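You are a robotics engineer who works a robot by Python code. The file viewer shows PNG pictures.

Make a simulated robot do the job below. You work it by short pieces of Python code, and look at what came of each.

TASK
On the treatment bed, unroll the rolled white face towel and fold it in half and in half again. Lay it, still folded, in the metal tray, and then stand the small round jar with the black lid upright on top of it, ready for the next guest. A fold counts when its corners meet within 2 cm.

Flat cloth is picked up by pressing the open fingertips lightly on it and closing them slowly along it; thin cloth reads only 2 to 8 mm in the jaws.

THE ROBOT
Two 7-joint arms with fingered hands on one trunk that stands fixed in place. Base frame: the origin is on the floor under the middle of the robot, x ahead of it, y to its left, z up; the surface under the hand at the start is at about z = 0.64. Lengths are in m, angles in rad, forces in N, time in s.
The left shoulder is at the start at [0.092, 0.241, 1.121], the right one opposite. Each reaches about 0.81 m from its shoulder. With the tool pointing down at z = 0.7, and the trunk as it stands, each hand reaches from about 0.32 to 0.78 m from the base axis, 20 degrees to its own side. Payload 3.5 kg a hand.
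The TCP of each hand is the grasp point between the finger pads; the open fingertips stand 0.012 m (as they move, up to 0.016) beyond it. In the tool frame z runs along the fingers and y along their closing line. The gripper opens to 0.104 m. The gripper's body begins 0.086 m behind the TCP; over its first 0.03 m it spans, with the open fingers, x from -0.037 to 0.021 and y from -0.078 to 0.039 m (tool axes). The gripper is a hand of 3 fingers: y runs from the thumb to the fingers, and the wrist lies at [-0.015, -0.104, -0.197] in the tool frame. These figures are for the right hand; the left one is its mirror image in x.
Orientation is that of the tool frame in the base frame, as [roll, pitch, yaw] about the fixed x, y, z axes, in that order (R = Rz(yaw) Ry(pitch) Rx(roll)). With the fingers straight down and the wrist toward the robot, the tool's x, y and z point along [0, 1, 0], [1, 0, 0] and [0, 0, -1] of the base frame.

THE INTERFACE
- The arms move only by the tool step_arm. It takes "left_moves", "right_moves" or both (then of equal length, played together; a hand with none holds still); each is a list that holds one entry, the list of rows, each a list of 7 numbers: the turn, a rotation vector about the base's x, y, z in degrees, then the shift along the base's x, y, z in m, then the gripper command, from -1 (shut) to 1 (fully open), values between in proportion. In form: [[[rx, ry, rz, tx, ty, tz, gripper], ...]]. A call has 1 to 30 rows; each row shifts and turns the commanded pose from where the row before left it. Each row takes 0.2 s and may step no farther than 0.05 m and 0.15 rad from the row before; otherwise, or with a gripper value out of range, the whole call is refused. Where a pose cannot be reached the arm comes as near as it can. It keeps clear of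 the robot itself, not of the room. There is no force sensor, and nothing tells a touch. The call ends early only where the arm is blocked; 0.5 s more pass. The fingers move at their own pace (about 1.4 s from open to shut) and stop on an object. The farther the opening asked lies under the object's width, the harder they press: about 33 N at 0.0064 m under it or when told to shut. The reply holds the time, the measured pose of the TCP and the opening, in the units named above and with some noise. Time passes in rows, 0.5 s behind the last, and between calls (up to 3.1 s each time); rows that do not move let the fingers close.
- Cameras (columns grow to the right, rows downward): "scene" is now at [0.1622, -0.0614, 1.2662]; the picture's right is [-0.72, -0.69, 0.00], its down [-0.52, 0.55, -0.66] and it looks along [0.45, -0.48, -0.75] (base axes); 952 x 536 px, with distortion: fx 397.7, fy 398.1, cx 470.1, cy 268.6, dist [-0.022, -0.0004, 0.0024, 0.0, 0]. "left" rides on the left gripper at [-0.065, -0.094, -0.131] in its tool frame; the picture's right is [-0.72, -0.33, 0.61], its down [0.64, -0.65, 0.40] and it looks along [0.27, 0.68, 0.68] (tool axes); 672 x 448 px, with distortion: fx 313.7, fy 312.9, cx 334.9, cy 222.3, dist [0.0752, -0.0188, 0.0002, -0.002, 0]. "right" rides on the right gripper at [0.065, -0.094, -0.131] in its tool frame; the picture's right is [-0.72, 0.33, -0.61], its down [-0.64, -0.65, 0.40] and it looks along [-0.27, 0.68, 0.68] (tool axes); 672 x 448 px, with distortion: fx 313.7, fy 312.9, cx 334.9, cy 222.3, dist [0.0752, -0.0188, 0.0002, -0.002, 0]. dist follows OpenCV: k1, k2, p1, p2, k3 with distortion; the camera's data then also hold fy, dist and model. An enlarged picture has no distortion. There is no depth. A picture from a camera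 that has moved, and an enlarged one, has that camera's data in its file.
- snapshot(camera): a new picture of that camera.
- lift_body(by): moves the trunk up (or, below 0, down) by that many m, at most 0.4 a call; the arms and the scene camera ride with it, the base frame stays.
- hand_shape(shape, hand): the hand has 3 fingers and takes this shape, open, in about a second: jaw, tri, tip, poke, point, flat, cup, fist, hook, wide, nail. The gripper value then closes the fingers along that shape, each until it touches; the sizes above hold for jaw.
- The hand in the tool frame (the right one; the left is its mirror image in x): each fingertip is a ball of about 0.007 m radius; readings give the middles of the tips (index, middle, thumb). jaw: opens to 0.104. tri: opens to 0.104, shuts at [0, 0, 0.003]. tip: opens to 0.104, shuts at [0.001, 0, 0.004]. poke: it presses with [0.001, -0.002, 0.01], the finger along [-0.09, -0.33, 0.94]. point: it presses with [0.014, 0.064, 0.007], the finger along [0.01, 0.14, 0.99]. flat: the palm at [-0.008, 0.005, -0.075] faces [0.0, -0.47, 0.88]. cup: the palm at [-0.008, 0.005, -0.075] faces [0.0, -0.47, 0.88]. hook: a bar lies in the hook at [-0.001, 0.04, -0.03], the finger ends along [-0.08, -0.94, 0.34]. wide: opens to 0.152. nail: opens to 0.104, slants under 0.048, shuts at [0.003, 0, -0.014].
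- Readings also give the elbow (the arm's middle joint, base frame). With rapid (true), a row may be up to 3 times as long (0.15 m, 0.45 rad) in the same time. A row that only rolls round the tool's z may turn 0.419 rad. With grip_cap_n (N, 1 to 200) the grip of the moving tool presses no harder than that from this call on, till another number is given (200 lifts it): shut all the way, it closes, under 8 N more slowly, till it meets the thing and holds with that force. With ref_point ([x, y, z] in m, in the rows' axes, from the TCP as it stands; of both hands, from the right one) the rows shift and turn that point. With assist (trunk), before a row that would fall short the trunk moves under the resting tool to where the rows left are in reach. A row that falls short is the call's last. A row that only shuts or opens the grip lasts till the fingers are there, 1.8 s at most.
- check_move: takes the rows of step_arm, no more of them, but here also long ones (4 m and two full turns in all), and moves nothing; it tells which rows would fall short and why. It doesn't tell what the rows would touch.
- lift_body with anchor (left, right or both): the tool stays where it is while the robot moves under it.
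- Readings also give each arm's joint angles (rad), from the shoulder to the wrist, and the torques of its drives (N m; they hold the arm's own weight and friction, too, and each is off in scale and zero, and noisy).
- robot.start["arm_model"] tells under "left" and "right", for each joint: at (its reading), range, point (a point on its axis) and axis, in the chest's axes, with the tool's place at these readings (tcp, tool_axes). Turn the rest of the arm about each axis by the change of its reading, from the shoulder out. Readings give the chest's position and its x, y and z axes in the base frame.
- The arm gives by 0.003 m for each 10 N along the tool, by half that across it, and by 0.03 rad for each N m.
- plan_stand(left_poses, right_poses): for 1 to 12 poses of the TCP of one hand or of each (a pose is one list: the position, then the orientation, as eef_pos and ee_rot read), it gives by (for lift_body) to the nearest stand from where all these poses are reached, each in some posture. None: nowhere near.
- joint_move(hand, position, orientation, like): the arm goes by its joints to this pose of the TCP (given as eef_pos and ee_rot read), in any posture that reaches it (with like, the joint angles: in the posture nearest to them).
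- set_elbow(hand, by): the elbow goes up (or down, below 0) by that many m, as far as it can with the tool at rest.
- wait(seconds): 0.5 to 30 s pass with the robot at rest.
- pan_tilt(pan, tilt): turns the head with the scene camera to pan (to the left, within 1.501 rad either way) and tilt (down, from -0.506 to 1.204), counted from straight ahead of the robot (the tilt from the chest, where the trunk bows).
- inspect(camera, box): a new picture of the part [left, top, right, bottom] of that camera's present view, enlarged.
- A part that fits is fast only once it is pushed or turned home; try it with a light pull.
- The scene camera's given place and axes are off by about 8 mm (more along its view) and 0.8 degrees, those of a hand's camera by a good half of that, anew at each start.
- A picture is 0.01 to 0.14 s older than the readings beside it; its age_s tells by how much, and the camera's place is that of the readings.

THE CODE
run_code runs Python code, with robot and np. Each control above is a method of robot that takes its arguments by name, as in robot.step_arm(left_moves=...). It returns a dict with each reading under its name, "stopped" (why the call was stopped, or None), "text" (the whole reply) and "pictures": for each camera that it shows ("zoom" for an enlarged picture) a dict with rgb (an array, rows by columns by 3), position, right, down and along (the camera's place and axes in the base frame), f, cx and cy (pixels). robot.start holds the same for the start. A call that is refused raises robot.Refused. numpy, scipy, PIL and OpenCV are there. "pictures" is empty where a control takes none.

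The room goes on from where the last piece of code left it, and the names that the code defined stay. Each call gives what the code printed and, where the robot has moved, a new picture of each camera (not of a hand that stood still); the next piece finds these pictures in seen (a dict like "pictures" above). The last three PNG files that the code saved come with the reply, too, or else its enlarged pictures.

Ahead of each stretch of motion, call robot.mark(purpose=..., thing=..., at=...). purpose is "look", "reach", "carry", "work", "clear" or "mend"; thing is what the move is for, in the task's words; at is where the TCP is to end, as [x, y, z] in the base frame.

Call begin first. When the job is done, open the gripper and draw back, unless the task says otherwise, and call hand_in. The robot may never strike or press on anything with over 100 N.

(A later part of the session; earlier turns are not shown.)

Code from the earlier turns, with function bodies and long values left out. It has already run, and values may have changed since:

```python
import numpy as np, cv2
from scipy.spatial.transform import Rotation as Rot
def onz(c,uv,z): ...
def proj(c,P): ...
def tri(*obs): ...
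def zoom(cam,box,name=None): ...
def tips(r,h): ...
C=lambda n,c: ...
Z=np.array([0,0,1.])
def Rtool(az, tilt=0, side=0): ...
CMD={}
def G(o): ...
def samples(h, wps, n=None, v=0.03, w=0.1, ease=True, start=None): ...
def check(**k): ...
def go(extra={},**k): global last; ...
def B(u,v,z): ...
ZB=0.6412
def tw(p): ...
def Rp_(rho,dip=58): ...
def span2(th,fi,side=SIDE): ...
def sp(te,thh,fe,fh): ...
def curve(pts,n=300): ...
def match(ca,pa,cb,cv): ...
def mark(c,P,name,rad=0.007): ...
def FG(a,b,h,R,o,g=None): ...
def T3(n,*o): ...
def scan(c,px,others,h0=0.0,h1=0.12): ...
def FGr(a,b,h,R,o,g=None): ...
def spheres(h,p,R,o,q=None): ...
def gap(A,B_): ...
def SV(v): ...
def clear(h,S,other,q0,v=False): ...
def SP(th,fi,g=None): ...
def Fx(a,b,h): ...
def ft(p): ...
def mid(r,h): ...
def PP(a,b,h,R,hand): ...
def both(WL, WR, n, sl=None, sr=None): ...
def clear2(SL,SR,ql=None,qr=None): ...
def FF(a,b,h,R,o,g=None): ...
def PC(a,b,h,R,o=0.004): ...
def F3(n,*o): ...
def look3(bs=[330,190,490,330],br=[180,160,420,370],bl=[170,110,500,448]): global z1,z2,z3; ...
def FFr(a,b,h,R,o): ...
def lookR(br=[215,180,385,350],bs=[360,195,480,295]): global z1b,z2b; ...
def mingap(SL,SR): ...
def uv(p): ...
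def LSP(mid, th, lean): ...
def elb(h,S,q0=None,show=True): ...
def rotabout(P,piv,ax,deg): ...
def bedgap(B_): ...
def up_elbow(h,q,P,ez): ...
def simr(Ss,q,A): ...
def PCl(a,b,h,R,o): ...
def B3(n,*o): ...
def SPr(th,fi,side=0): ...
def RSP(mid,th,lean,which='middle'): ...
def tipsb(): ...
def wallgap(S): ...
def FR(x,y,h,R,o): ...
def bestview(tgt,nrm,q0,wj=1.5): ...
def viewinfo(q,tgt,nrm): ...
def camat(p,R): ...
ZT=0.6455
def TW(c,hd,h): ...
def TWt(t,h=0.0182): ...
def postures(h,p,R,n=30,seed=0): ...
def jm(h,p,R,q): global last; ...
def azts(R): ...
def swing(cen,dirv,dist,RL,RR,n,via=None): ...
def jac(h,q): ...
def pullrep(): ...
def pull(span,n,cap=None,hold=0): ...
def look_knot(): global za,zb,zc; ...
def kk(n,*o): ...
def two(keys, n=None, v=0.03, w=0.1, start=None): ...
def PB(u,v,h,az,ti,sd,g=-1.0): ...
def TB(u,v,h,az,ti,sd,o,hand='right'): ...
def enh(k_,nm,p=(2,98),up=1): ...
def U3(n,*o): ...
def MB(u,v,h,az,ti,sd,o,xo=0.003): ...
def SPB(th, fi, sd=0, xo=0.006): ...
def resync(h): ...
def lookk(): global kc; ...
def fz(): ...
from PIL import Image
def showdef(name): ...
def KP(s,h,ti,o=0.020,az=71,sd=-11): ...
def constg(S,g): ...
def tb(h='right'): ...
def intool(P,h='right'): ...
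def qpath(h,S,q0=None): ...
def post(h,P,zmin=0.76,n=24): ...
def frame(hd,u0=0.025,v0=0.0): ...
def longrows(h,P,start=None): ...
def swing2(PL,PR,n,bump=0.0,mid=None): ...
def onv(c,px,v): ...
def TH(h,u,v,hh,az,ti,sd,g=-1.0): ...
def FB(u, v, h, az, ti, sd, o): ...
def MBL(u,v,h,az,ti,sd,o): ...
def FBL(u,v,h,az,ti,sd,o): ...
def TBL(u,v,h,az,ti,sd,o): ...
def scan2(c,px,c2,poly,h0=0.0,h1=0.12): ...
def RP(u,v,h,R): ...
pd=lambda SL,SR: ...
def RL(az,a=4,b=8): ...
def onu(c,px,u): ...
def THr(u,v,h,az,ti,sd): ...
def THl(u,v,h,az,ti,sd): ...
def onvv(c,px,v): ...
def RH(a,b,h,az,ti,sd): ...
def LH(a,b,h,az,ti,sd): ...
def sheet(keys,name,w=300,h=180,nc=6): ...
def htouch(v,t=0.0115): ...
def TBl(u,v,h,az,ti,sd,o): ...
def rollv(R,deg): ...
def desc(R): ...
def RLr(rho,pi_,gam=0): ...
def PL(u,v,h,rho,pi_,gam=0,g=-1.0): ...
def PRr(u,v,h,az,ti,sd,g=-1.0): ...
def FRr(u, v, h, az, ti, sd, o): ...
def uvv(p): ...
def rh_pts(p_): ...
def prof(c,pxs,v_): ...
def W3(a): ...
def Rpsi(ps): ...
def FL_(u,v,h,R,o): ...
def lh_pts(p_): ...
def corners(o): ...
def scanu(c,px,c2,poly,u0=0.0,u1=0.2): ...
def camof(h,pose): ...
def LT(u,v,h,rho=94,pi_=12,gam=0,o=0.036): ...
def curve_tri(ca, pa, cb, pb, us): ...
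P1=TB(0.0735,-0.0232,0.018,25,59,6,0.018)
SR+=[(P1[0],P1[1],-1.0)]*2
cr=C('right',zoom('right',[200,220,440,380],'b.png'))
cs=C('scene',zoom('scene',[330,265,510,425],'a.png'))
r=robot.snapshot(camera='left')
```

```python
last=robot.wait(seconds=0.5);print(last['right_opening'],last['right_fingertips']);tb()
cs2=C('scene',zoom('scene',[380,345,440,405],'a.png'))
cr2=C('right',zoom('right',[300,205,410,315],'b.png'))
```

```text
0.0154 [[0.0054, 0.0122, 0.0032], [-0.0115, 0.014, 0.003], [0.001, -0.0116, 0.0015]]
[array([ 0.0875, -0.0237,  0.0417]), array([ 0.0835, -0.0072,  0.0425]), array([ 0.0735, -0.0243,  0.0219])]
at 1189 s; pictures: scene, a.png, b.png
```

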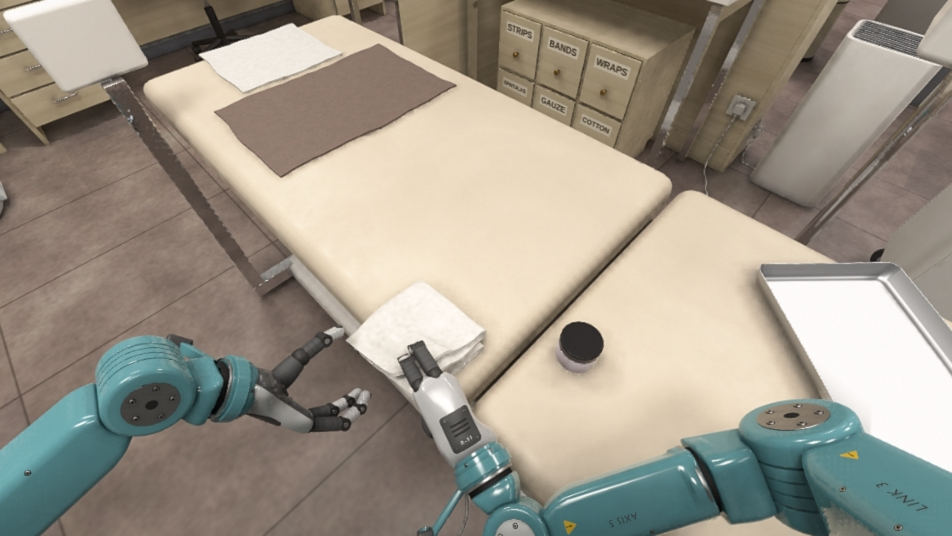

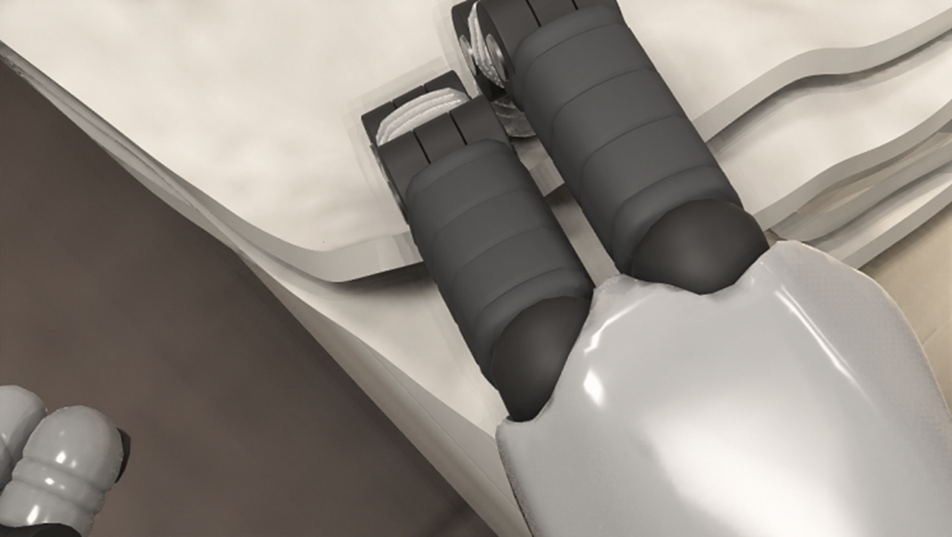

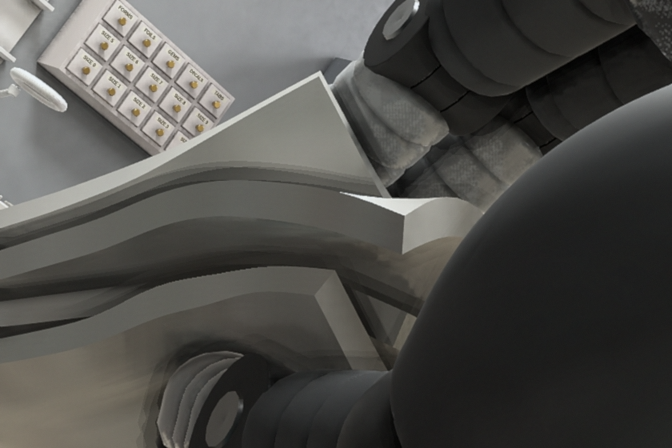

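```python
U3('K1',(cr2,(320,74)),(cs2,(324,253)))
def PW(x,y,z,az,ti,sd,g=-1.0):
    R=Rtool(az,ti,sd);return (np.array([x,y,z])-R@np.array([0,0,0.004]),R,g)
p0=CMD['right'][0]+CMD['right'][1]@np.array([0,0,0.004]);print('pinch',p0.round(4),uv(p0).round(4))
lift=[PRr(0.090,-0.008,0.080,19,52,10),PRr(0.118,0.028,0.135,9,42,17),PRr(0.145,0.080,0.195,0,33,22)]
carry=[PW(0.605,-0.12,0.872,-13,30,22),PW(0.605,-0.38,0.875,-33,30,22),PW(0.555,-0.60,0.862,-43,32,22),PW(0.535,-0.640,0.825,-44,35,22)]
lay=[PW(0.518,-0.625,ZT+0.150,-44,39,22),PW(0.482,-0.592,ZT+0.118,-44,45,22),PW(0.455,-0.566,ZT+0.080,-44,49,22),PW(0.438,-0.550,ZT+0.050,-44,50,22),PW(0.430,-0.542,ZT+0.024,-44,50,22)]
Sa=samples('right',lift,v=0.022,w=0.07);Sb=samples('right',carry,v=0.03,w=0.07,start=Sa[-1]);Sc=samples('right',lay,v=0.016,start=Sb[-1])
print(len(Sa),len(Sb),len(Sc))
r=check(right=Sa+Sb+Sc)
Q,er,ez=qpath('right',Sa+Sb+Sc);print(er,ez);print(Q[::4].round(2))
wallgap([(p,R,G(0.016)) for p,R,_ in Sc])
Lrest=(np.array([0.385,0.265,0.745]),RLr(135,28,5),G(0.082))
SLr=samples('left',[Lrest],n=10);check(left=SLr);print(qpath('left',SLr)[0][-1].round(2))
```

```text
K1 [ 0.0737 -0.0438  0.0666] [0.0036, 0.0036]
pinch [0.4476 0.0759 0.6724] [ 0.082  -0.02    0.0312]
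12 31 17
every row is in reach
right fingertips at the last pose, as now bent (base frame): [[0.436, -0.543, 0.68], [0.43, -0.558, 0.677], [0.422, -0.537, 0.661]]
2.0728862593228474e-06 0.7828506482246869
[[ 0.98  0.33 -1.91  1.83 -1.19 -1.32  1.9 ]
 [ 1.09  0.35 -1.72  2.11 -0.77 -1.37  1.67]
 [ 1.23  0.32 -1.46  2.16 -0.32 -1.44  1.58]
 [ 1.3   0.33 -1.34  2.14 -0.12 -1.47  1.55]
 [ 1.32  0.46 -1.25  2.21 -0.03 -1.48  1.54]
 [ 1.32  0.74 -1.12  2.3   0.12 -1.45  1.55]
 [ 1.25  1.06 -1.02  2.36  0.19 -1.34  1.62]
 [ 1.19  1.36 -0.97  2.3   0.24 -1.14  1.73]
 [ 1.14  1.62 -1.01  2.16  0.22 -0.85  1.85]
 [ 1.14  1.81 -1.16  1.98  0.07 -0.57  2.07]
 [ 1.28  1.83 -1.44  1.83 -0.32 -0.47  2.42]
 [ 1.33  1.82 -1.56  1.82 -0.51 -0.52  2.58]
 [ 1.31  1.8  -1.78  1.93 -0.82 -0.83  2.8 ]
 [ 1.23  1.71 -1.96  1.97 -0.97 -1.19  2.88]
 [ 1.12  1.54 -2.08  1.9  -1.01 -1.47  2.93]]
tray gap 0.013
every row is in reach
left fingertips at the last pose, as now bent (base frame): [[0.357, 0.25, 0.711], [0.354, 0.237, 0.721], [0.423, 0.279, 0.775]]
[-0.35  1.03  0.47  2.38  1.67 -1.25 -2.86]
at 1189 s; pictures: scene
```

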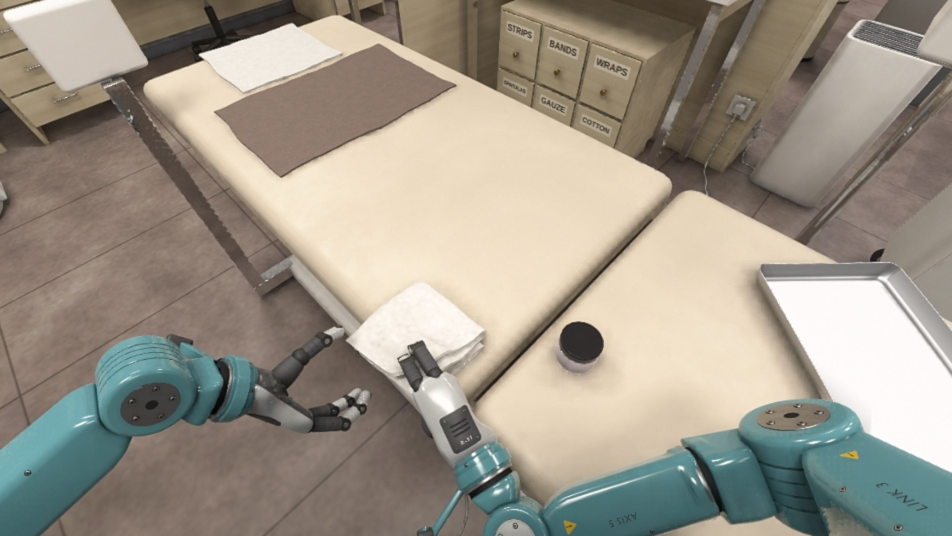

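```python
im=cs2['rgb'].copy()
for px,col in (((320,74),(255,0,0)),((160,162),(0,160,0)),((390,195),(0,0,255)),((404,215),(255,0,255))):
    for u in (0.04,0.05,0.06,0.07,0.08,0.09):
        P=onu(cr2,px,u);q=proj(cs2,P)[0];cv2.circle(im,(int(q[0]),int(q[1])),4,col,-1);cv2.putText(im,'%d'%round(u*1000),(int(q[0])+5,int(q[1])),0,0.45,col,1)
    print(px,[uv(onu(cr2,px,u)).round(4).tolist() for u in (0.06,0.07,0.08)])
for t in tips(last,'right'):
    q=proj(cs2,t)[0];cv2.circle(im,(int(q[0]),int(q[1])),6,(255,200,0),2)
Image.fromarray(im).save('a.png')
cl=C('left',zoom('left',[190,300,330,420],'b.png'))
```

```text
(320, 74) [[0.06, -0.049, 0.0625], [0.07, -0.042, 0.0657], [0.08, -0.035, 0.0688]]
(160, 162) [[0.06, -0.0601, 0.0424], [0.07, -0.054, 0.0438], [0.08, -0.0479, 0.0453]]
(390, 195) [[0.06, -0.0298, 0.0576], [0.07, -0.0212, 0.0603], [0.08, -0.0125, 0.0631]]
(404, 215) [[0.06, -0.026, 0.0569], [0.07, -0.0171, 0.0596], [0.08, -0.0082, 0.0623]]
at 1189 s; pictures: a.png, b.png
```

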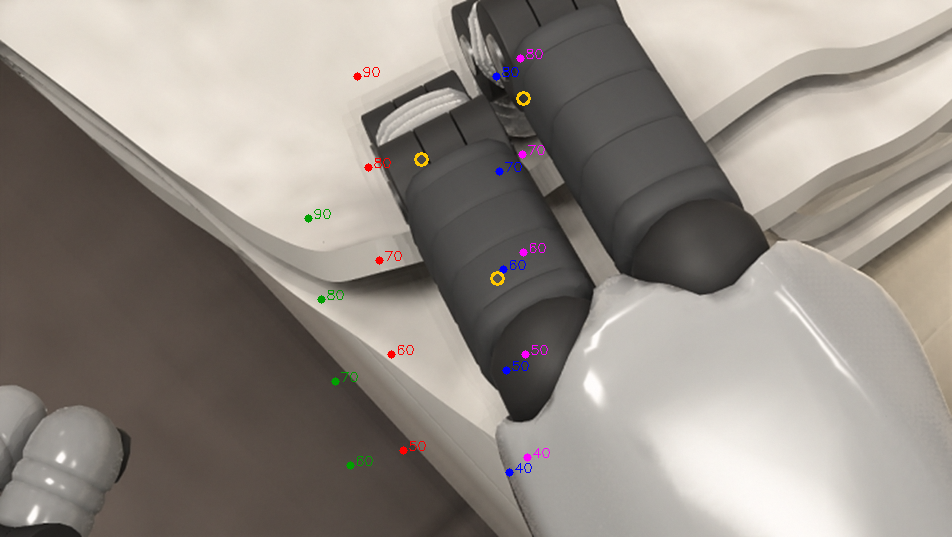

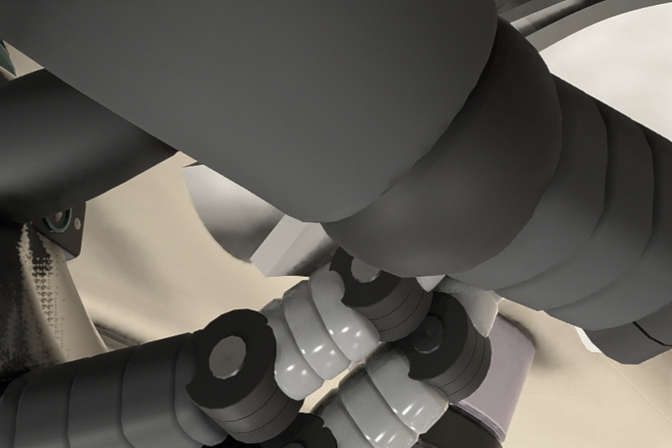

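```python
R0=CMD['right'][1]
cs=C('scene',zoom('scene',[330,265,510,425]))
for k,px,h in (('far-left',(476,52),0.012),('near-left',(229,254),0.004),('far-right top',(700,219),0.018),('far-right low',(691,272),0.005)):
    P=onz(cs,px,ZB+h);d=P-p0;print(k,uv(P).round(3),'dist %.3f heading %.0f'%(np.linalg.norm(d),np.degrees(np.arctan2(d[1],d[0]))))
hd=np.radians(-2);hv=np.array([np.cos(hd),np.sin(hd),0]);yv=R0[:,1];dw=hv-Z*(hv@yv)/yv[2];dw/=np.linalg.norm(dw);d_tool=R0.T@dw;print(d_tool.round(3))
def diag_heading(R): d=R@d_tool;return np.degrees(np.arctan2(d[1],d[0])),np.degrees(np.arcsin(-d[2]))
qn=Q[-8]
for az,ti,sd in ((-44,50,22),(-44,42,22),(-36,46,16),(-28,46,10),(-20,46,4),(-28,40,11),(-20,52,3),(-14,50,0)):
    S=samples('right',[PW(0.48,-0.59,ZT+0.118,az,ti-6,sd),PW(0.430,-0.542,ZT+0.024,az,ti,sd)],start=Sc[2],n=10)
    Qq,er,ez=qpath('right',S,Q[45]);print(az,ti,sd,'diag',np.round(diag_heading(S[-1][1])),Qq[-1].round(2),round(er,4),round(ez,3),end=' ')
    wallgap([(p,R,G(0.016)) for p,R,_ in S[-2:]])
```

```text
far-left [0.189 0.091 0.012] dist 0.155 heading -0
near-left [ 0.191 -0.052  0.004] dist 0.116 heading 62
far-right top [0.049 0.096 0.018] dist 0.121 heading -60
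far-right low [0.039 0.08  0.005] dist 0.112 heading -67
[-0.494 -0.     0.87 ]
-44 50 22 diag [-54.  40.] [ 1.08  1.46 -2.1   1.85 -1.   -1.54  2.96] 0.0 0.969 tray gap 0.013
-44 42 22 diag [-55.  47.] [ 1.14  1.56 -2.08  1.93 -0.96 -1.35  2.95] 0.0 0.991 tray gap 0.024
-36 46 16 diag [-55.  42.] [ 1.13  1.55 -2.1   1.89 -1.04 -1.37  2.91] 0.0 0.987 tray gap 0.025
-28 46 10 diag [-54.  41.] [ 1.14  1.57 -2.1   1.88 -1.1  -1.31  2.86] 0.0 0.993 tray gap 0.028
-20 46 4 diag [-54.  39.] [ 1.14  1.59 -2.1   1.86 -1.17 -1.26  2.82] 0.0 0.997 tray gap 0.030
-28 40 11 diag [-56.  47.] [ 1.18  1.65 -2.08  1.92 -1.08 -1.13  2.86] 0.0 1.008 tray gap 0.033
-20 52 3 diag [-52.  33.] [ 1.09  1.51 -2.11  1.8  -1.17 -1.44  2.83] 0.0 0.979 tray gap 0.022
-14 50 0 diag [-51.  34.] [ 1.12  1.55 -2.12  1.79 -1.24 -1.35  2.84] 0.0 0.988 tray gap 0.026
at 1189 s; pictures: 2369_zoom.png
```

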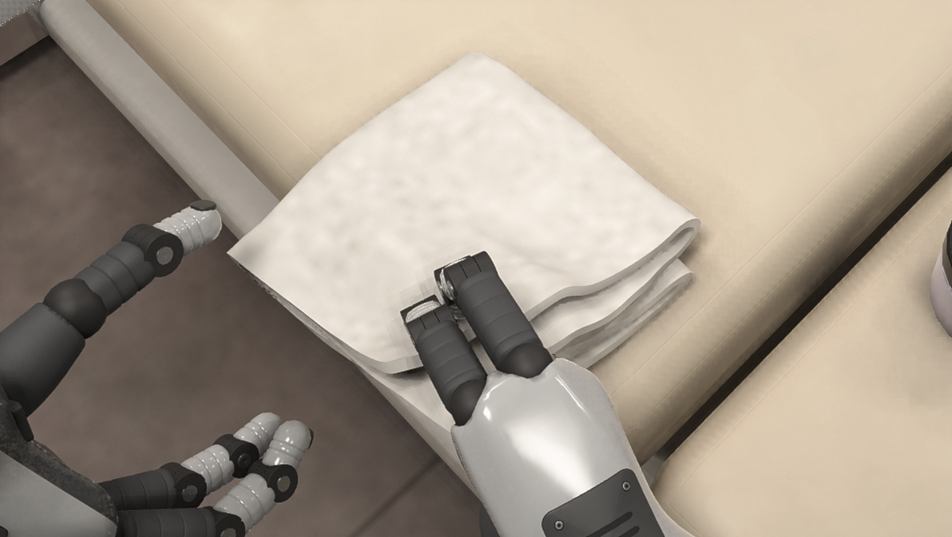

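```python
def PP(x,y,z,psi,phi,g=-1.0):
    R=Rot.from_euler('z',np.radians(psi)).as_matrix()@Rot.from_euler('y',np.radians(phi)).as_matrix()@R0
    return (np.array([x,y,z])-R@np.array([0,0,0.004]),R,g)
lift=[PP(0.460,0.075,0.715,0,7),PP(0.490,0.072,0.765,0,17),PP(0.540,0.060,0.812,-1,27),PP(0.575,0.040,0.845,-3,32)]
carry=[PP(0.605,-0.12,0.872,-14,33),PP(0.605,-0.38,0.875,-34,33),PP(0.555,-0.595,0.862,-44,32),PP(0.533,-0.640,0.822,-45,30)]
lay=[PP(0.515,-0.628,ZT+0.150,-45,25),PP(0.480,-0.596,ZT+0.118,-45,18),PP(0.452,-0.570,ZT+0.080,-45,12),PP(0.435,-0.554,ZT+0.050,-45,8),PP(0.425,-0.545,ZT+0.024,-45,6)]
Sa=samples('right',lift,v=0.018,w=0.06);Sb=samples('right',carry,v=0.03,w=0.07,start=Sa[-1]);Sc=samples('right',lay,v=0.016,start=Sb[-1])
print(len(Sa),len(Sb),len(Sc))
r=check(right=Sa+Sb+Sc)
Q,er,ez=qpath('right',Sa+Sb+Sc);print(er,ez);print(Q[::6].round(2),Q[-1].round(2))
wallgap([(p,R,G(0.016)) for p,R,_ in Sc])
SLr=samples('left',[Lrest],n=10);SLr=SLr+[SLr[-1]]*(len(Sa)-len(SLr))
r2=check(left=SLr,right=Sa);g_=mingap(SLr,Sa)
if 'every row' in r['text'] and 'every row' in r2['text'] and g_>0.02:
    robot.mark(purpose='carry',thing='folded towel to the metal tray',at=[float(x) for x in Sc[-1][0]])
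    last=robot.pan_tilt(pan=-0.55,tilt=0.85)
    go(left=SLr,right=Sa);tb()
    sn=robot.snapshot(camera='scene')['pictures']['scene'];q=proj(C('scene',sn),np.array([0.59,0.04,0.77]))[0];print(q)
    cs=C('scene',zoom('scene',[int(max(q[0]-110,0)),int(q[1]-100),int(max(q[0]-110,0))+260,int(q[1]+100)],'a.png'))
```

```text
16 30 17
every row is in reach
right fingertips at the last pose, as now bent (base frame): [[0.431, -0.543, 0.68], [0.428, -0.559, 0.68], [0.416, -0.543, 0.661]]
0.022162916452978 0.7826945349127419
[[ 0.98  0.33 -1.91  1.82 -1.2  -1.31  1.91]
 [ 1.18  0.4  -1.71  2.16 -0.61 -1.28  1.68]
 [ 1.45  0.46 -1.45  2.15  0.05 -1.21  1.59]
 [ 1.51  0.55 -1.39  2.15  0.21 -1.18  1.56]
 [ 1.53  0.97 -1.3   2.27  0.35 -1.07  1.55]
 [ 1.49  1.42 -1.26  2.25  0.41 -0.82  1.58]
 [ 1.44  1.71 -1.3   2.    0.52 -0.44  1.5 ]
 [ 1.56  1.83 -1.56  1.7   0.49 -0.09  1.49]
 [ 2.22  1.92 -2.17  1.69  0.27 -0.06  1.46]
 [ 2.64  2.4  -2.46  1.87 -0.06 -0.01  1.22]
 [ 2.62  2.56 -2.56  1.79  0.28  0.26  0.66]] [ 2.61  2.56 -2.56  1.77  0.2   0.29  0.73]
tray gap 0.016
every row is in reach
left fingertips at the last pose, as now bent (base frame): [[0.357, 0.25, 0.711], [0.354, 0.237, 0.721], [0.423, 0.279, 0.775]]
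right fingertips at the last pose, as now bent (base frame): [[0.582, 0.045, 0.853], [0.589, 0.032, 0.849], [0.564, 0.037, 0.841]]
gap 0.070 jar 0.122
left pos [0.3869 0.264  0.7461] err mm [ 1.9 -1.   1.1] rot err [ 0.2 -0.   0.1] open 0.0837 
   q [-0.396, 1.093, 0.476, 2.384, 1.682, -1.176, -2.857] tau [1.9, 6.91, 5.38, 2.17, 0.58, 0.37, -0.31] elbow [0.0688, 0.5143, 0.9067]
right pos [0.5723 0.0376 0.8472] err mm [-1.2 -0.7 -1.1] rot err [ 0.3 -0.5 -0.1] open 0.0106 
   q [1.496, 0.487, -1.41, 2.131, 0.162, -1.189, 1.571] tau [12.4, -0.07, 6.58, 1.66, -0.79, 0.42, 0.01] elbow [0.3919, -0.3575, 0.9191]
t 1194.0 stopped None chest [0.1126, -0.0005, 1.0268] []
[array([0.1523, 0.0961, 0.2107]), array([0.1464, 0.1114, 0.2053]), array([0.1342, 0.0915, 0.1977])]
[252.172  321.7672]
at 1194 s; pictures: scene, right, left, a.png
```

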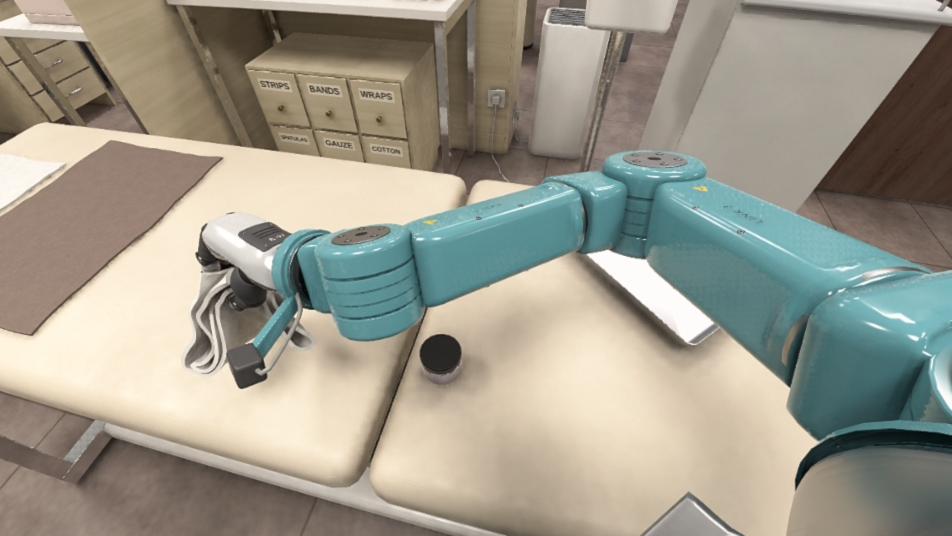

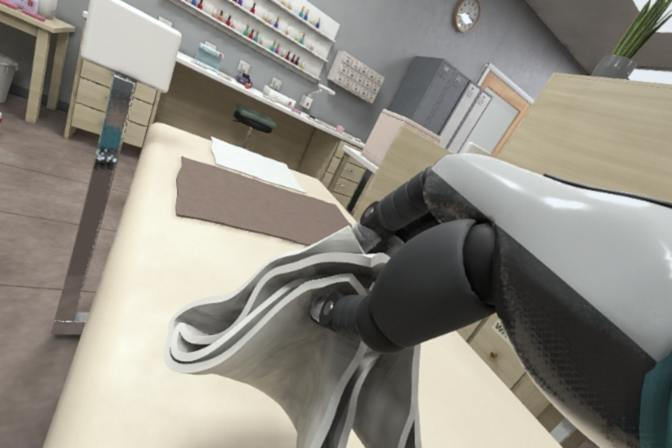

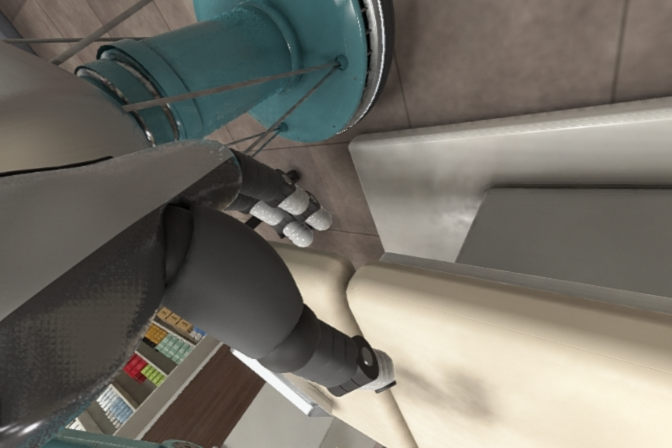

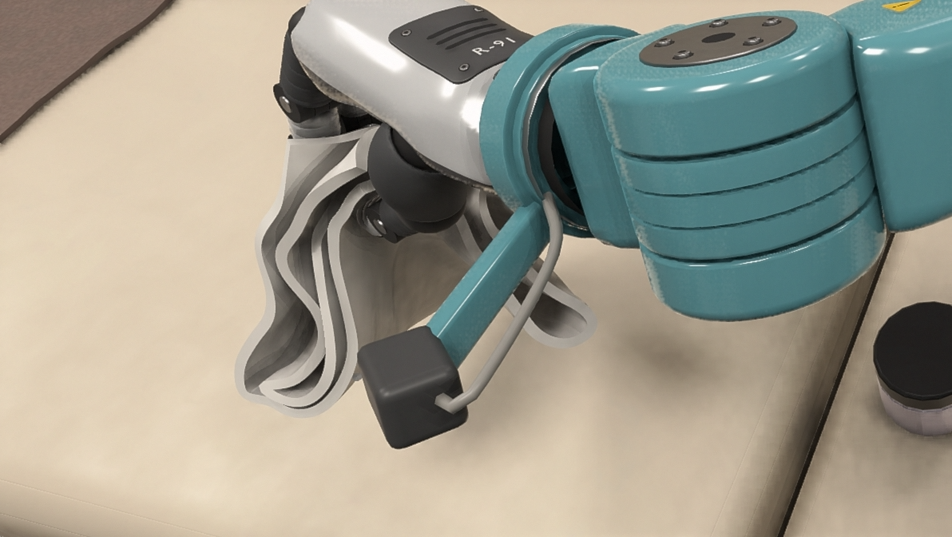

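```python
cr2=C('right',zoom('right',[290,205,410,335],'b.png'))
for ph,ps in ((22,-45),(16,-45),(20,-40)):
    carry=[PP(0.600,-0.12,0.858,-13,30),PP(0.595,-0.38,0.860,-32,(30+ph)/2),PP(0.548,-0.595,0.852,ps+1,ph),PP(0.526,-0.635,0.820,ps,ph)]
    lay=[PP(0.510,-0.624,ZT+0.150,ps,ph-2),PP(0.478,-0.594,ZT+0.118,ps,ph*0.7),PP(0.452,-0.570,ZT+0.080,ps,10),PP(0.435,-0.554,ZT+0.050,ps,7),PP(0.425,-0.545,ZT+0.024,ps,6)]
    Sb=samples('right',carry,v=0.03,w=0.07);Sc=samples('right',lay,v=0.016,start=Sb[-1])
    Q,er,ez=qpath('right',Sb+Sc);print(ph,ps,round(er,4),'q6 max',Q[:,5].max().round(2));print(Q[[15,22,26,len(Sb),len(Sb)+8,-1]].round(2))
```

```text
22 -45 0.0271 q6 max -0.05
[[ 1.39  1.5  -1.3   2.27  0.1  -0.72  1.76]
 [ 1.47  1.8  -1.51  1.96 -0.3  -0.34  2.18]
 [ 1.85  1.87 -1.87  1.77 -0.68 -0.19  2.48]
 [ 2.14  1.92 -2.13  1.71 -0.87 -0.12  2.57]
 [ 2.51  2.3  -2.52  1.86 -1.61 -0.22  2.84]
 [ 2.56  2.56 -2.56  1.92 -2.05 -0.13  2.99]]
16 -45 0.0 q6 max -0.34
[[ 1.36  1.5  -1.3   2.28 -0.   -0.74  1.81]
 [ 1.44  1.8  -1.53  1.98 -0.59 -0.43  2.41]
 [ 1.58  1.85 -1.75  1.78 -1.08 -0.39  2.88]
 [ 1.91  1.87 -2.05  1.72 -1.27 -0.35  2.99]
 [ 1.97  1.91 -2.45  1.85 -1.38 -0.77  2.93]
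 [ 1.39  1.46 -2.49  1.73 -1.2  -1.52  2.99]]
20 -40 0.0167 q6 max 0.4
[[ 1.38  1.5  -1.3   2.27  0.06 -0.73  1.78]
 [ 1.57  1.8  -1.6   1.92 -0.51 -0.26  2.34]
 [ 2.3   1.94 -2.17  1.7  -0.87  0.02  2.5 ]
 [ 2.54  2.03 -2.32  1.64 -0.89  0.12  2.39]
 [ 2.8   2.54 -2.4   1.79 -1.01  0.27  2.  ]
 [ 2.65  2.56 -2.56  1.69 -0.    0.4   0.92]]
at 1194 s; pictures: b.png
```

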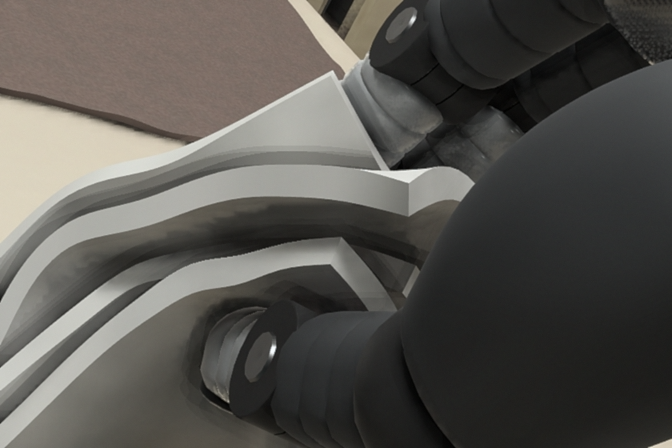

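```python
for ph,ps in ((28,-58),(24,-58),(24,-64),(28,-66)):
    carry=[PP(0.600,-0.12,0.858,-18,31),PP(0.592,-0.38,0.860,ps*0.72,(31+ph)/2),PP(0.548,-0.590,0.852,ps,ph),PP(0.530,-0.630,0.820,ps,ph-1)]
    lay=[PP(0.513,-0.620,ZT+0.150,ps*0.7-46*0.3,ph-4),PP(0.480,-0.592,ZT+0.118,ps*0.3-46*0.7,ph*0.62),PP(0.452,-0.570,ZT+0.080,-47,10),PP(0.435,-0.554,ZT+0.050,-46,7),PP(0.425,-0.545,ZT+0.024,-46,6)]
    Sb=samples('right',carry,v=0.03,w=0.07);Sc=samples('right',lay,v=0.016,start=Sb[-1])
    Q,er,ez=qpath('right',Sb+Sc);print(ph,ps,round(er,4),'q6 max',Q[:,5].max().round(2),'q7 max',Q[:,6].max().round(2));print(Q[[15,22,26,len(Sb),len(Sb)+8,-1]].round(2))
```

```text
28 -58 0.0 q6 max -0.49 q7 max 2.98
[[ 1.4   1.46 -1.28  2.31  0.17 -0.98  1.79]
 [ 1.37  1.79 -1.37  2.05  0.07 -0.65  1.98]
 [ 1.43  1.83 -1.54  1.89 -0.16 -0.51  2.21]
 [ 1.46  1.83 -1.61  1.86 -0.28 -0.49  2.31]
 [ 1.54  1.82 -2.14  1.91 -1.16 -0.89  2.89]
 [ 1.34  1.47 -2.44  1.75 -1.18 -1.52  2.98]]
24 -58 0.0 q6 max -0.56 q7 max 2.97
[[ 1.39  1.46 -1.29  2.32  0.11 -0.99  1.81]
 [ 1.36  1.78 -1.39  2.07 -0.07 -0.69  2.07]
 [ 1.4   1.83 -1.55  1.91 -0.33 -0.58  2.33]
 [ 1.42  1.82 -1.62  1.87 -0.45 -0.56  2.43]
 [ 1.38  1.79 -2.04  1.9  -1.16 -0.97  2.91]
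 [ 1.2   1.48 -2.28  1.75 -1.2  -1.5   2.97]]
24 -64 0.0 q6 max -0.72 q7 max 2.96
[[ 1.39  1.42 -1.28  2.34  0.11 -1.1   1.82]
 [ 1.34  1.75 -1.36  2.11 -0.02 -0.86  2.05]
 [ 1.33  1.8  -1.49  1.95 -0.22 -0.74  2.27]
 [ 1.33  1.8  -1.54  1.92 -0.32 -0.72  2.35]
 [ 1.25  1.77 -1.93  1.92 -1.12 -1.01  2.91]
 [ 1.08  1.49 -2.14  1.75 -1.21 -1.49  2.96]]
28 -66 0.0 q6 max -0.68 q7 max 2.96
[[ 1.4   1.41 -1.27  2.33  0.15 -1.13  1.82]
 [ 1.36  1.74 -1.33  2.1   0.11 -0.88  1.99]
 [ 1.34  1.8  -1.45  1.95 -0.06 -0.74  2.17]
 [ 1.34  1.8  -1.51  1.93 -0.15 -0.71  2.26]
 [ 1.31  1.79 -1.96  1.92 -1.11 -0.97  2.89]
 [ 1.13  1.48 -2.2   1.75 -1.2  -1.49  2.96]]
at 1194 s; pictures: none, as the robot has not moved
```

```python
ph,ps=25,-60
carry=[PP(0.600,-0.12,0.858,-18,31),PP(0.592,-0.38,0.861,-43,28),PP(0.550,-0.570,0.853,ps,ph),PP(0.528,-0.618,0.824,ps,ph-1)]
Sb=samples('right',carry,n=30)
r=check(right=Sb)
if 'every row' in r['text']:
    go(right=Sb);tb()
    last=robot.pan_tilt(pan=-0.95,tilt=0.75)
    sn=robot.snapshot(camera='scene')['pictures']['scene'];q=proj(C('scene',sn),np.array([0.48,-0.59,0.70]))[0];print(q)
    bxT=[int(q[0]-130),int(q[1]-85),int(q[0]+130),int(q[1]+85)]
    cs=C('scene',zoom('scene',bxT,'a.png'))
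    sn=robot.snapshot(camera='right')['pictures']['right'];cf=C('right',sn);Image.fromarray(sn['rgb']).save('b.png')
```

```text
every row is in reach
right fingertips at the last pose, as now bent (base frame): [[0.535, -0.62, 0.832], [0.526, -0.634, 0.828], [0.519, -0.613, 0.817]]
right pos [ 0.5249 -0.6185  0.8266] err mm [-0.6 -1.2 -0.5] rot err [-0.1 -0.1 -0.4] open 0.0103 
   q [1.316, 1.834, -1.508, 1.944, -0.311, -0.646, 2.351] tau [3.71, 7.3, 6.37, -0.5, -0.44, -0.46, 0.1] elbow [0.0901, -0.5367, 1.0479]
t 1200.3 stopped None chest [0.1129, -0.0007, 1.026] []
[array([-0.3574,  0.5266,  0.191 ]), array([-0.373 ,  0.5326,  0.1865]), array([-0.3657,  0.5105,  0.1767])]
[508.4766 243.7593]
at 1202 s; pictures: scene, right, a.png, b.png
```

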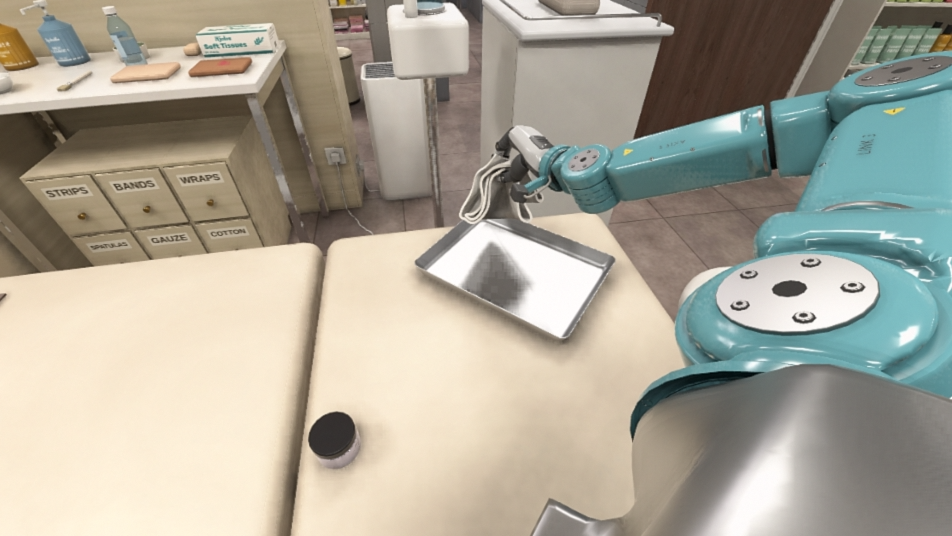

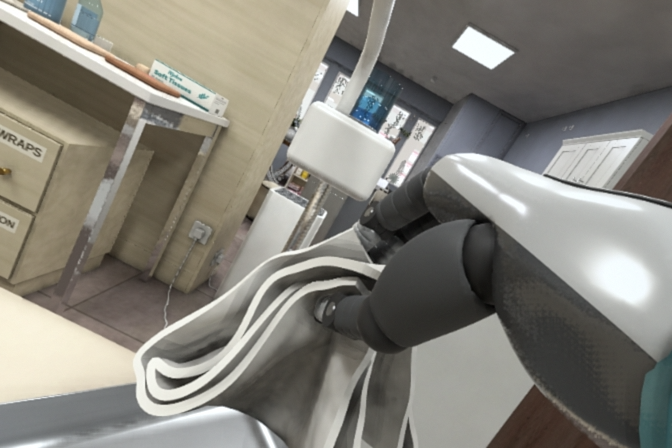

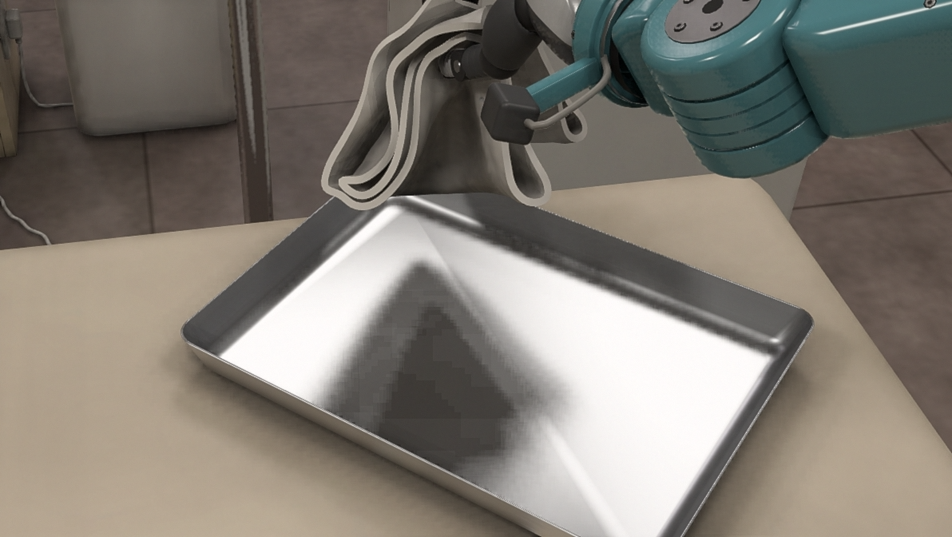

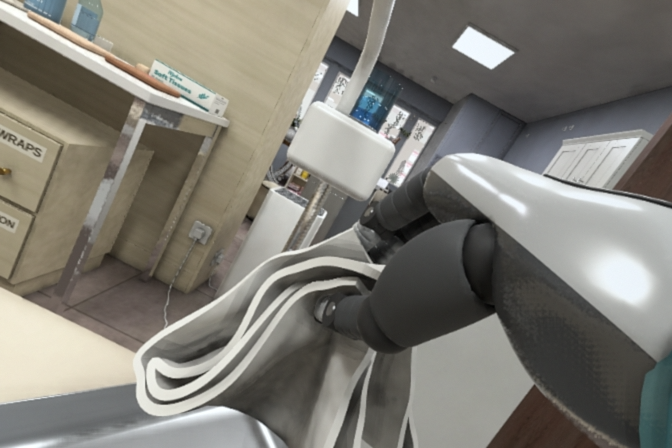

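```python
cs2=C('scene',zoom('scene',[440,140,560,260]))
im=np.clip((cs2['rgb'].astype(float)/255)**0.6*255,0,255).astype(np.uint8).copy()
pin=CMD['right'][0]+CMD['right'][1]@np.array([0,0,0.004])
for sl in (45,55,65,75,90):
    P=pin+0.155*np.array([np.cos(np.radians(sl))*0.5,-np.cos(np.radians(sl))*0.866,-np.sin(np.radians(sl))])
    M=P.copy();M[2]=2*ZT-P[2]
    for A,col in((P,(255,0,0)),(M,(0,0,255))):
        q=proj(cs2,A)[0];cv2.circle(im,(int(q[0]),int(q[1])),3,col,-1);cv2.putText(im,str(sl),(int(q[0])+5,int(q[1])),0,0.45,col,1)
    print(sl,P.round(3))
for P in ((0.601,-0.686,ZT),(0.614,-0.699,0.673),(0.601,-0.487,ZT),(0.614,-0.473,0.673)):
    q=proj(cs2,np.array(P))[0];cv2.circle(im,(int(q[0]),int(q[1])),4,(0,200,0),-1)
Image.fromarray(im).save('a.png')
U3('left loop',(cf,(160,414)),(cs,(365,207)));print(tri((cf,(160,414)),(cs,(365,207))) if False else '')
```

```text
45 [ 0.583 -0.713  0.714]
55 [ 0.572 -0.695  0.697]
65 [ 0.561 -0.675  0.684]
75 [ 0.548 -0.653  0.674]
90 [ 0.528 -0.618  0.669]
left loop [-0.3129  0.4944  0.0935] [0.0022, 0.0022]
at 1202 s; pictures: a.png
```

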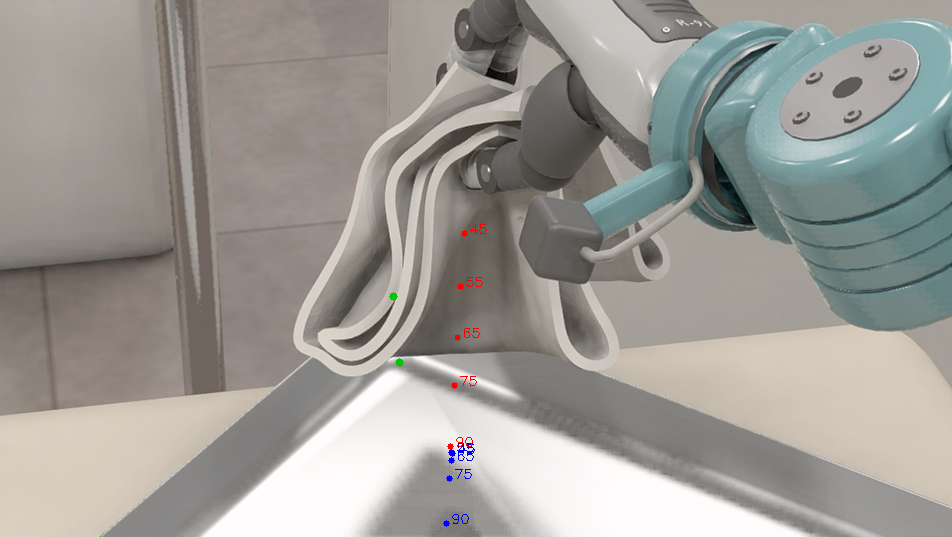

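```python
def on_sphere(c,px,P0,rad):
    p=np.array(c['position']);d=onz(c,px,0.6)-p;d/=np.linalg.norm(d);b=(P0-p)@d;disc=b*b-((P0-p)@(P0-p)-rad*rad)
    return [p+d*(b+s*np.sqrt(max(disc,0))) for s in(-1,1)]
fv=np.array([0.5,-0.866,0]);lv=np.array([0.866,0.5,0])
for k,px in(('left',(345,368)),('right low',(592,365)),('right up',(652,275))):
    print(k,[np.array([(P-pin)@fv,(P-pin)@lv,(P-pin)[2]]).round(3).tolist() for P in on_sphere(cs2,px,pin,0.108)])
for ph,ps in ((34,-52),(38,-56),(30,-50)):
    lay=[PP(0.520,-0.604,ZT+0.160,(ps-60)/2,(ph+24)/2),PP(0.512,-0.597,ZT+0.135,ps,ph-2),PP(0.485,-0.577,ZT+0.106,ps+3,ph),PP(0.455,-0.558,ZT+0.068,-47,ph-9),PP(0.440,-0.550,ZT+0.044,-46,15),PP(0.432,-0.545,ZT+0.024,-46,8)]
    Sc=samples('right',lay,v=0.014)
    Q,er,ez=qpath('right',Sc);print(ph,ps,len(Sc),round(er,4),'q6 max',Q[:,5].max().round(2),'q7 max',Q[:,6].max().round(2));print(Q[::4].round(2),Q[-1].round(2))
```

```text
left [[-0.087, 0.041, -0.05], [-0.027, 0.046, -0.094]]
right low [[-0.082, -0.053, -0.045], [-0.023, -0.058, -0.088]]
right up [[-0.081, -0.071, -0.005], [0.016, -0.082, -0.068]]
34 -52 18 0.0 q6 max -0.41 q7 max 2.97
[[ 1.31  1.84 -1.51  1.94 -0.31 -0.63  2.35]
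 [ 1.35  1.84 -1.61  1.9  -0.44 -0.43  2.5 ]
 [ 1.45  1.87 -1.83  1.93 -0.75 -0.43  2.74]
 [ 1.44  1.79 -2.12  1.93 -1.13 -0.84  2.95]
 [ 1.3   1.52 -2.32  1.78 -1.19 -1.41  2.97]] [ 1.29  1.5  -2.33  1.76 -1.19 -1.44  2.97]
38 -56 19 0.0 q6 max -0.42 q7 max 2.97
[[ 1.31  1.84 -1.5   1.95 -0.3  -0.63  2.35]
 [ 1.28  1.84 -1.51  1.92 -0.21 -0.47  2.35]
 [ 1.36  1.87 -1.7   1.96 -0.43 -0.42  2.54]
 [ 1.46  1.84 -2.04  1.95 -1.05 -0.66  2.93]
 [ 1.34  1.56 -2.31  1.81 -1.2  -1.33  2.97]] [ 1.3   1.5  -2.34  1.76 -1.19 -1.44  2.97]
30 -50 18 0.0 q6 max -0.45 q7 max 2.97
[[ 1.32  1.84 -1.51  1.94 -0.32 -0.63  2.36]
 [ 1.39  1.84 -1.68  1.89 -0.63 -0.46  2.62]
 [ 1.44  1.86 -1.86  1.92 -0.93 -0.5   2.86]
 [ 1.39  1.76 -2.11  1.92 -1.15 -0.94  2.95]
 [ 1.26  1.52 -2.28  1.78 -1.19 -1.4   2.97]] [ 1.25  1.5  -2.29  1.76 -1.19 -1.44  2.97]
at 1202 s; pictures: none, as the robot has not moved
```

```python
lay1=[PP(0.521,-0.604,ZT+0.162,-57,29),PP(0.513,-0.597,ZT+0.135,-54,33),PP(0.488,-0.579,ZT+0.107,-51,35)]
Sc=samples('right',lay1,n=10)
r=check(right=Sc)
if 'every row' in r['text']:
    go(right=Sc);tb()
    bxT=[430,170,600,310]
    cs=C('scene',zoom('scene',bxT))
    Image.fromarray(np.clip((cs['rgb'].astype(float)/255)**0.7*255,0,255).astype(np.uint8)).save('a.png')
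```

```text
every row is in reach
right fingertips at the last pose, as now bent (base frame): [[0.496, -0.58, 0.759], [0.49, -0.596, 0.754], [0.477, -0.576, 0.748]]
right pos [ 0.4849 -0.5812  0.7546] err mm [-0.9 -2.  -1.2] rot err [ 0.2 -0.4 -0.5] open 0.0097 
   q [1.395, 1.862, -1.758, 1.936, -0.606, -0.442, 2.66] tau [3.11, 6.57, 5.89, -0.01, -0.26, -0.62, 0.11] elbow [0.0763, -0.5372, 1.0424]
t 1204.6 stopped None chest [0.1129, -0.0007, 1.026] []
[array([-0.3571,  0.4709,  0.1171]), array([-0.3729,  0.4774,  0.1125]), array([-0.3669,  0.4545,  0.1056])]
at 1205 s; pictures: scene, right, a.png
```

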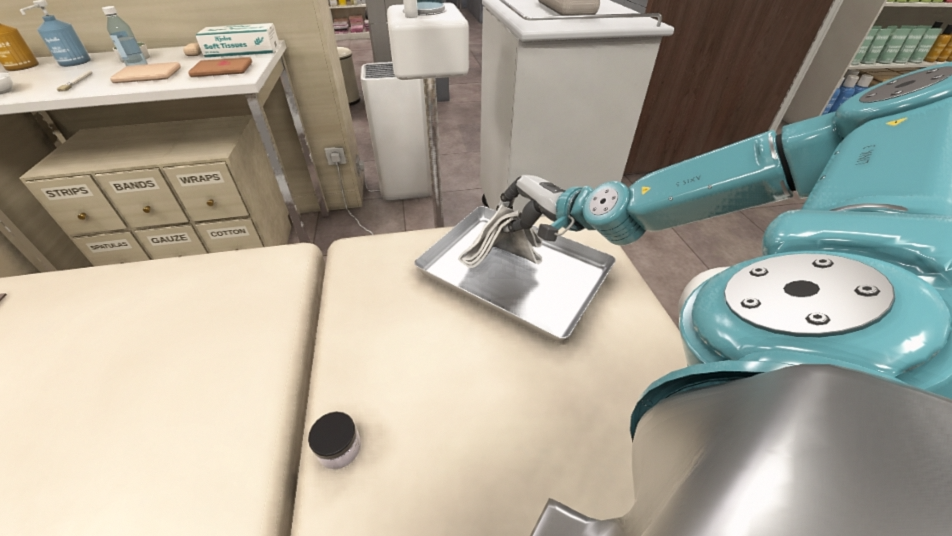

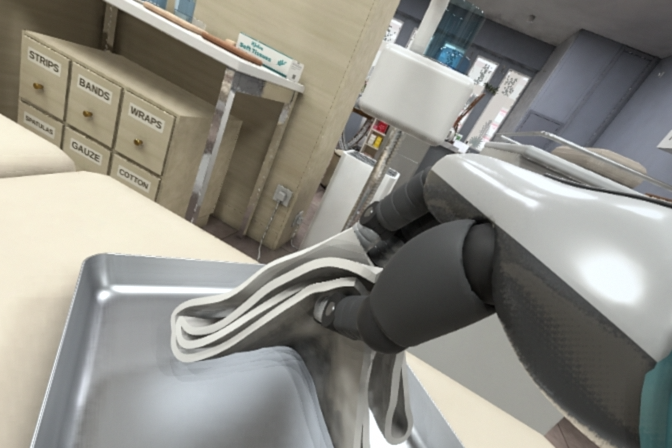

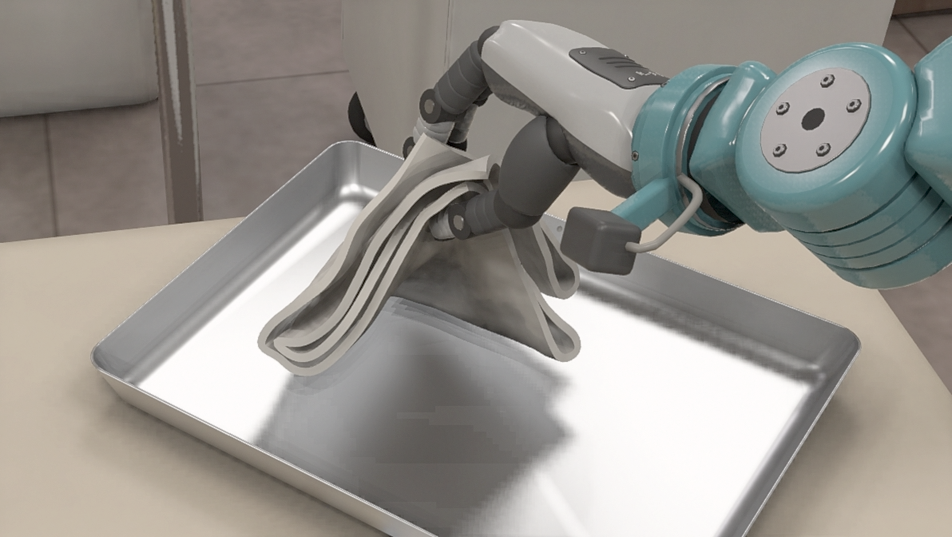

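```python
cf=C('right',robot.snapshot(camera='right')['pictures']['right'])
pin=CMD['right'][0]+CMD['right'][1]@np.array([0,0,0.004])
a=U3('left tip',(cf,(172,318)),(cs,(260,345)));print(B(a[0],a[1],ZB+a[2]).round(3))
a=U3('left tip low',(cf,(185,362)),(cs,(303,376)));print(B(a[0],a[1],ZB+a[2]).round(3))
a=U3('right up',(cf,(398,444)),(cs,(566,298)));print(B(a[0],a[1],ZB+a[2]).round(3))
print('right low',[P.round(3) for P in on_sphere(cs,(568,361),pin,0.11)])
print('far contact',onz(cs,(400,297),ZT).round(3),onz(cs,(450,312),ZT).round(3))
for px in ((95,355),(345,141),(858,335)): print(onz(cs,px,0.673).round(3))
```

```text
left tip [-0.2779  0.4621  0.0364] [0.0011, 0.0011]
[0.411 0.754 1.319]
left tip low [-0.299   0.4574  0.0157] [0.0014, 0.0014]
[0.389 0.75  1.298]
right up [-0.4461  0.482   0.0256] [0.0021, 0.0021]
[0.242 0.774 1.308]
right low [array([ 0.389, -0.533,  0.738]), array([ 0.417, -0.603,  0.672])]
far contact [ 0.528 -0.624  0.646] [ 0.499 -0.628  0.646]
[ 0.612 -0.47   0.673]
[ 0.615 -0.697  0.673]
[ 0.306 -0.703  0.673]
at 1205 s; pictures: none, as the robot has not moved
```

```python
lay2=[PP(0.462,-0.564,ZT+0.076,-50,29),PP(0.443,-0.553,ZT+0.047,-49,19),PP(0.430,-0.546,ZT+0.0245,-49,10)]
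Sc=samples('right',lay2,n=11)
r=check(right=Sc);w_=wallgap([(p,R,G(0.016)) for p,R,_ in Sc])
Q,er,ez=qpath('right',Sc);print(Q[-1].round(2),er)
if 'every row' in r['text'] and w_>0.006:
    go(right=Sc,extra=dict(grip_cap_n=6));print([t.round(4) for t in tips(last,'right')])
    cs=C('scene',zoom('scene',bxT))
    Image.fromarray(np.clip((cs['rgb'].astype(float)/255)**0.7*255,0,255).astype(np.uint8)).save('a.png')
    cr=C('right',zoom('right',[140,190,440,390],'b.png'))
```

```text
every row is in reach
right fingertips at the last pose, as now bent (base frame): [[0.435, -0.544, 0.678], [0.43, -0.561, 0.677], [0.42, -0.545, 0.661]]
tray gap 0.023
[ 1.26  1.52 -2.27  1.82 -1.13 -1.41  2.94] 1.3830563450117078e-06
right pos [ 0.4233 -0.5465  0.6716] err mm [-3.7 -1.2 -0.9] rot err [ 0.3 -0.2 -0. ] open 0.0094 
   q [1.29, 1.518, -2.314, 1.806, -1.134, -1.424, 2.955] tau [2.2, 6.37, 2.2, 0.19, -0.17, -0.72, 0.07] elbow [0.1511, -0.538, 0.9831]
t 1207.4 stopped None chest [0.1128, -0.0005, 1.026] []
[array([ 0.4341, -0.5448,  0.6776]), array([ 0.4294, -0.5616,  0.6761]), array([ 0.4176, -0.544 ,  0.661 ])]
at 1207 s; pictures: scene, right, a.png, b.png
```

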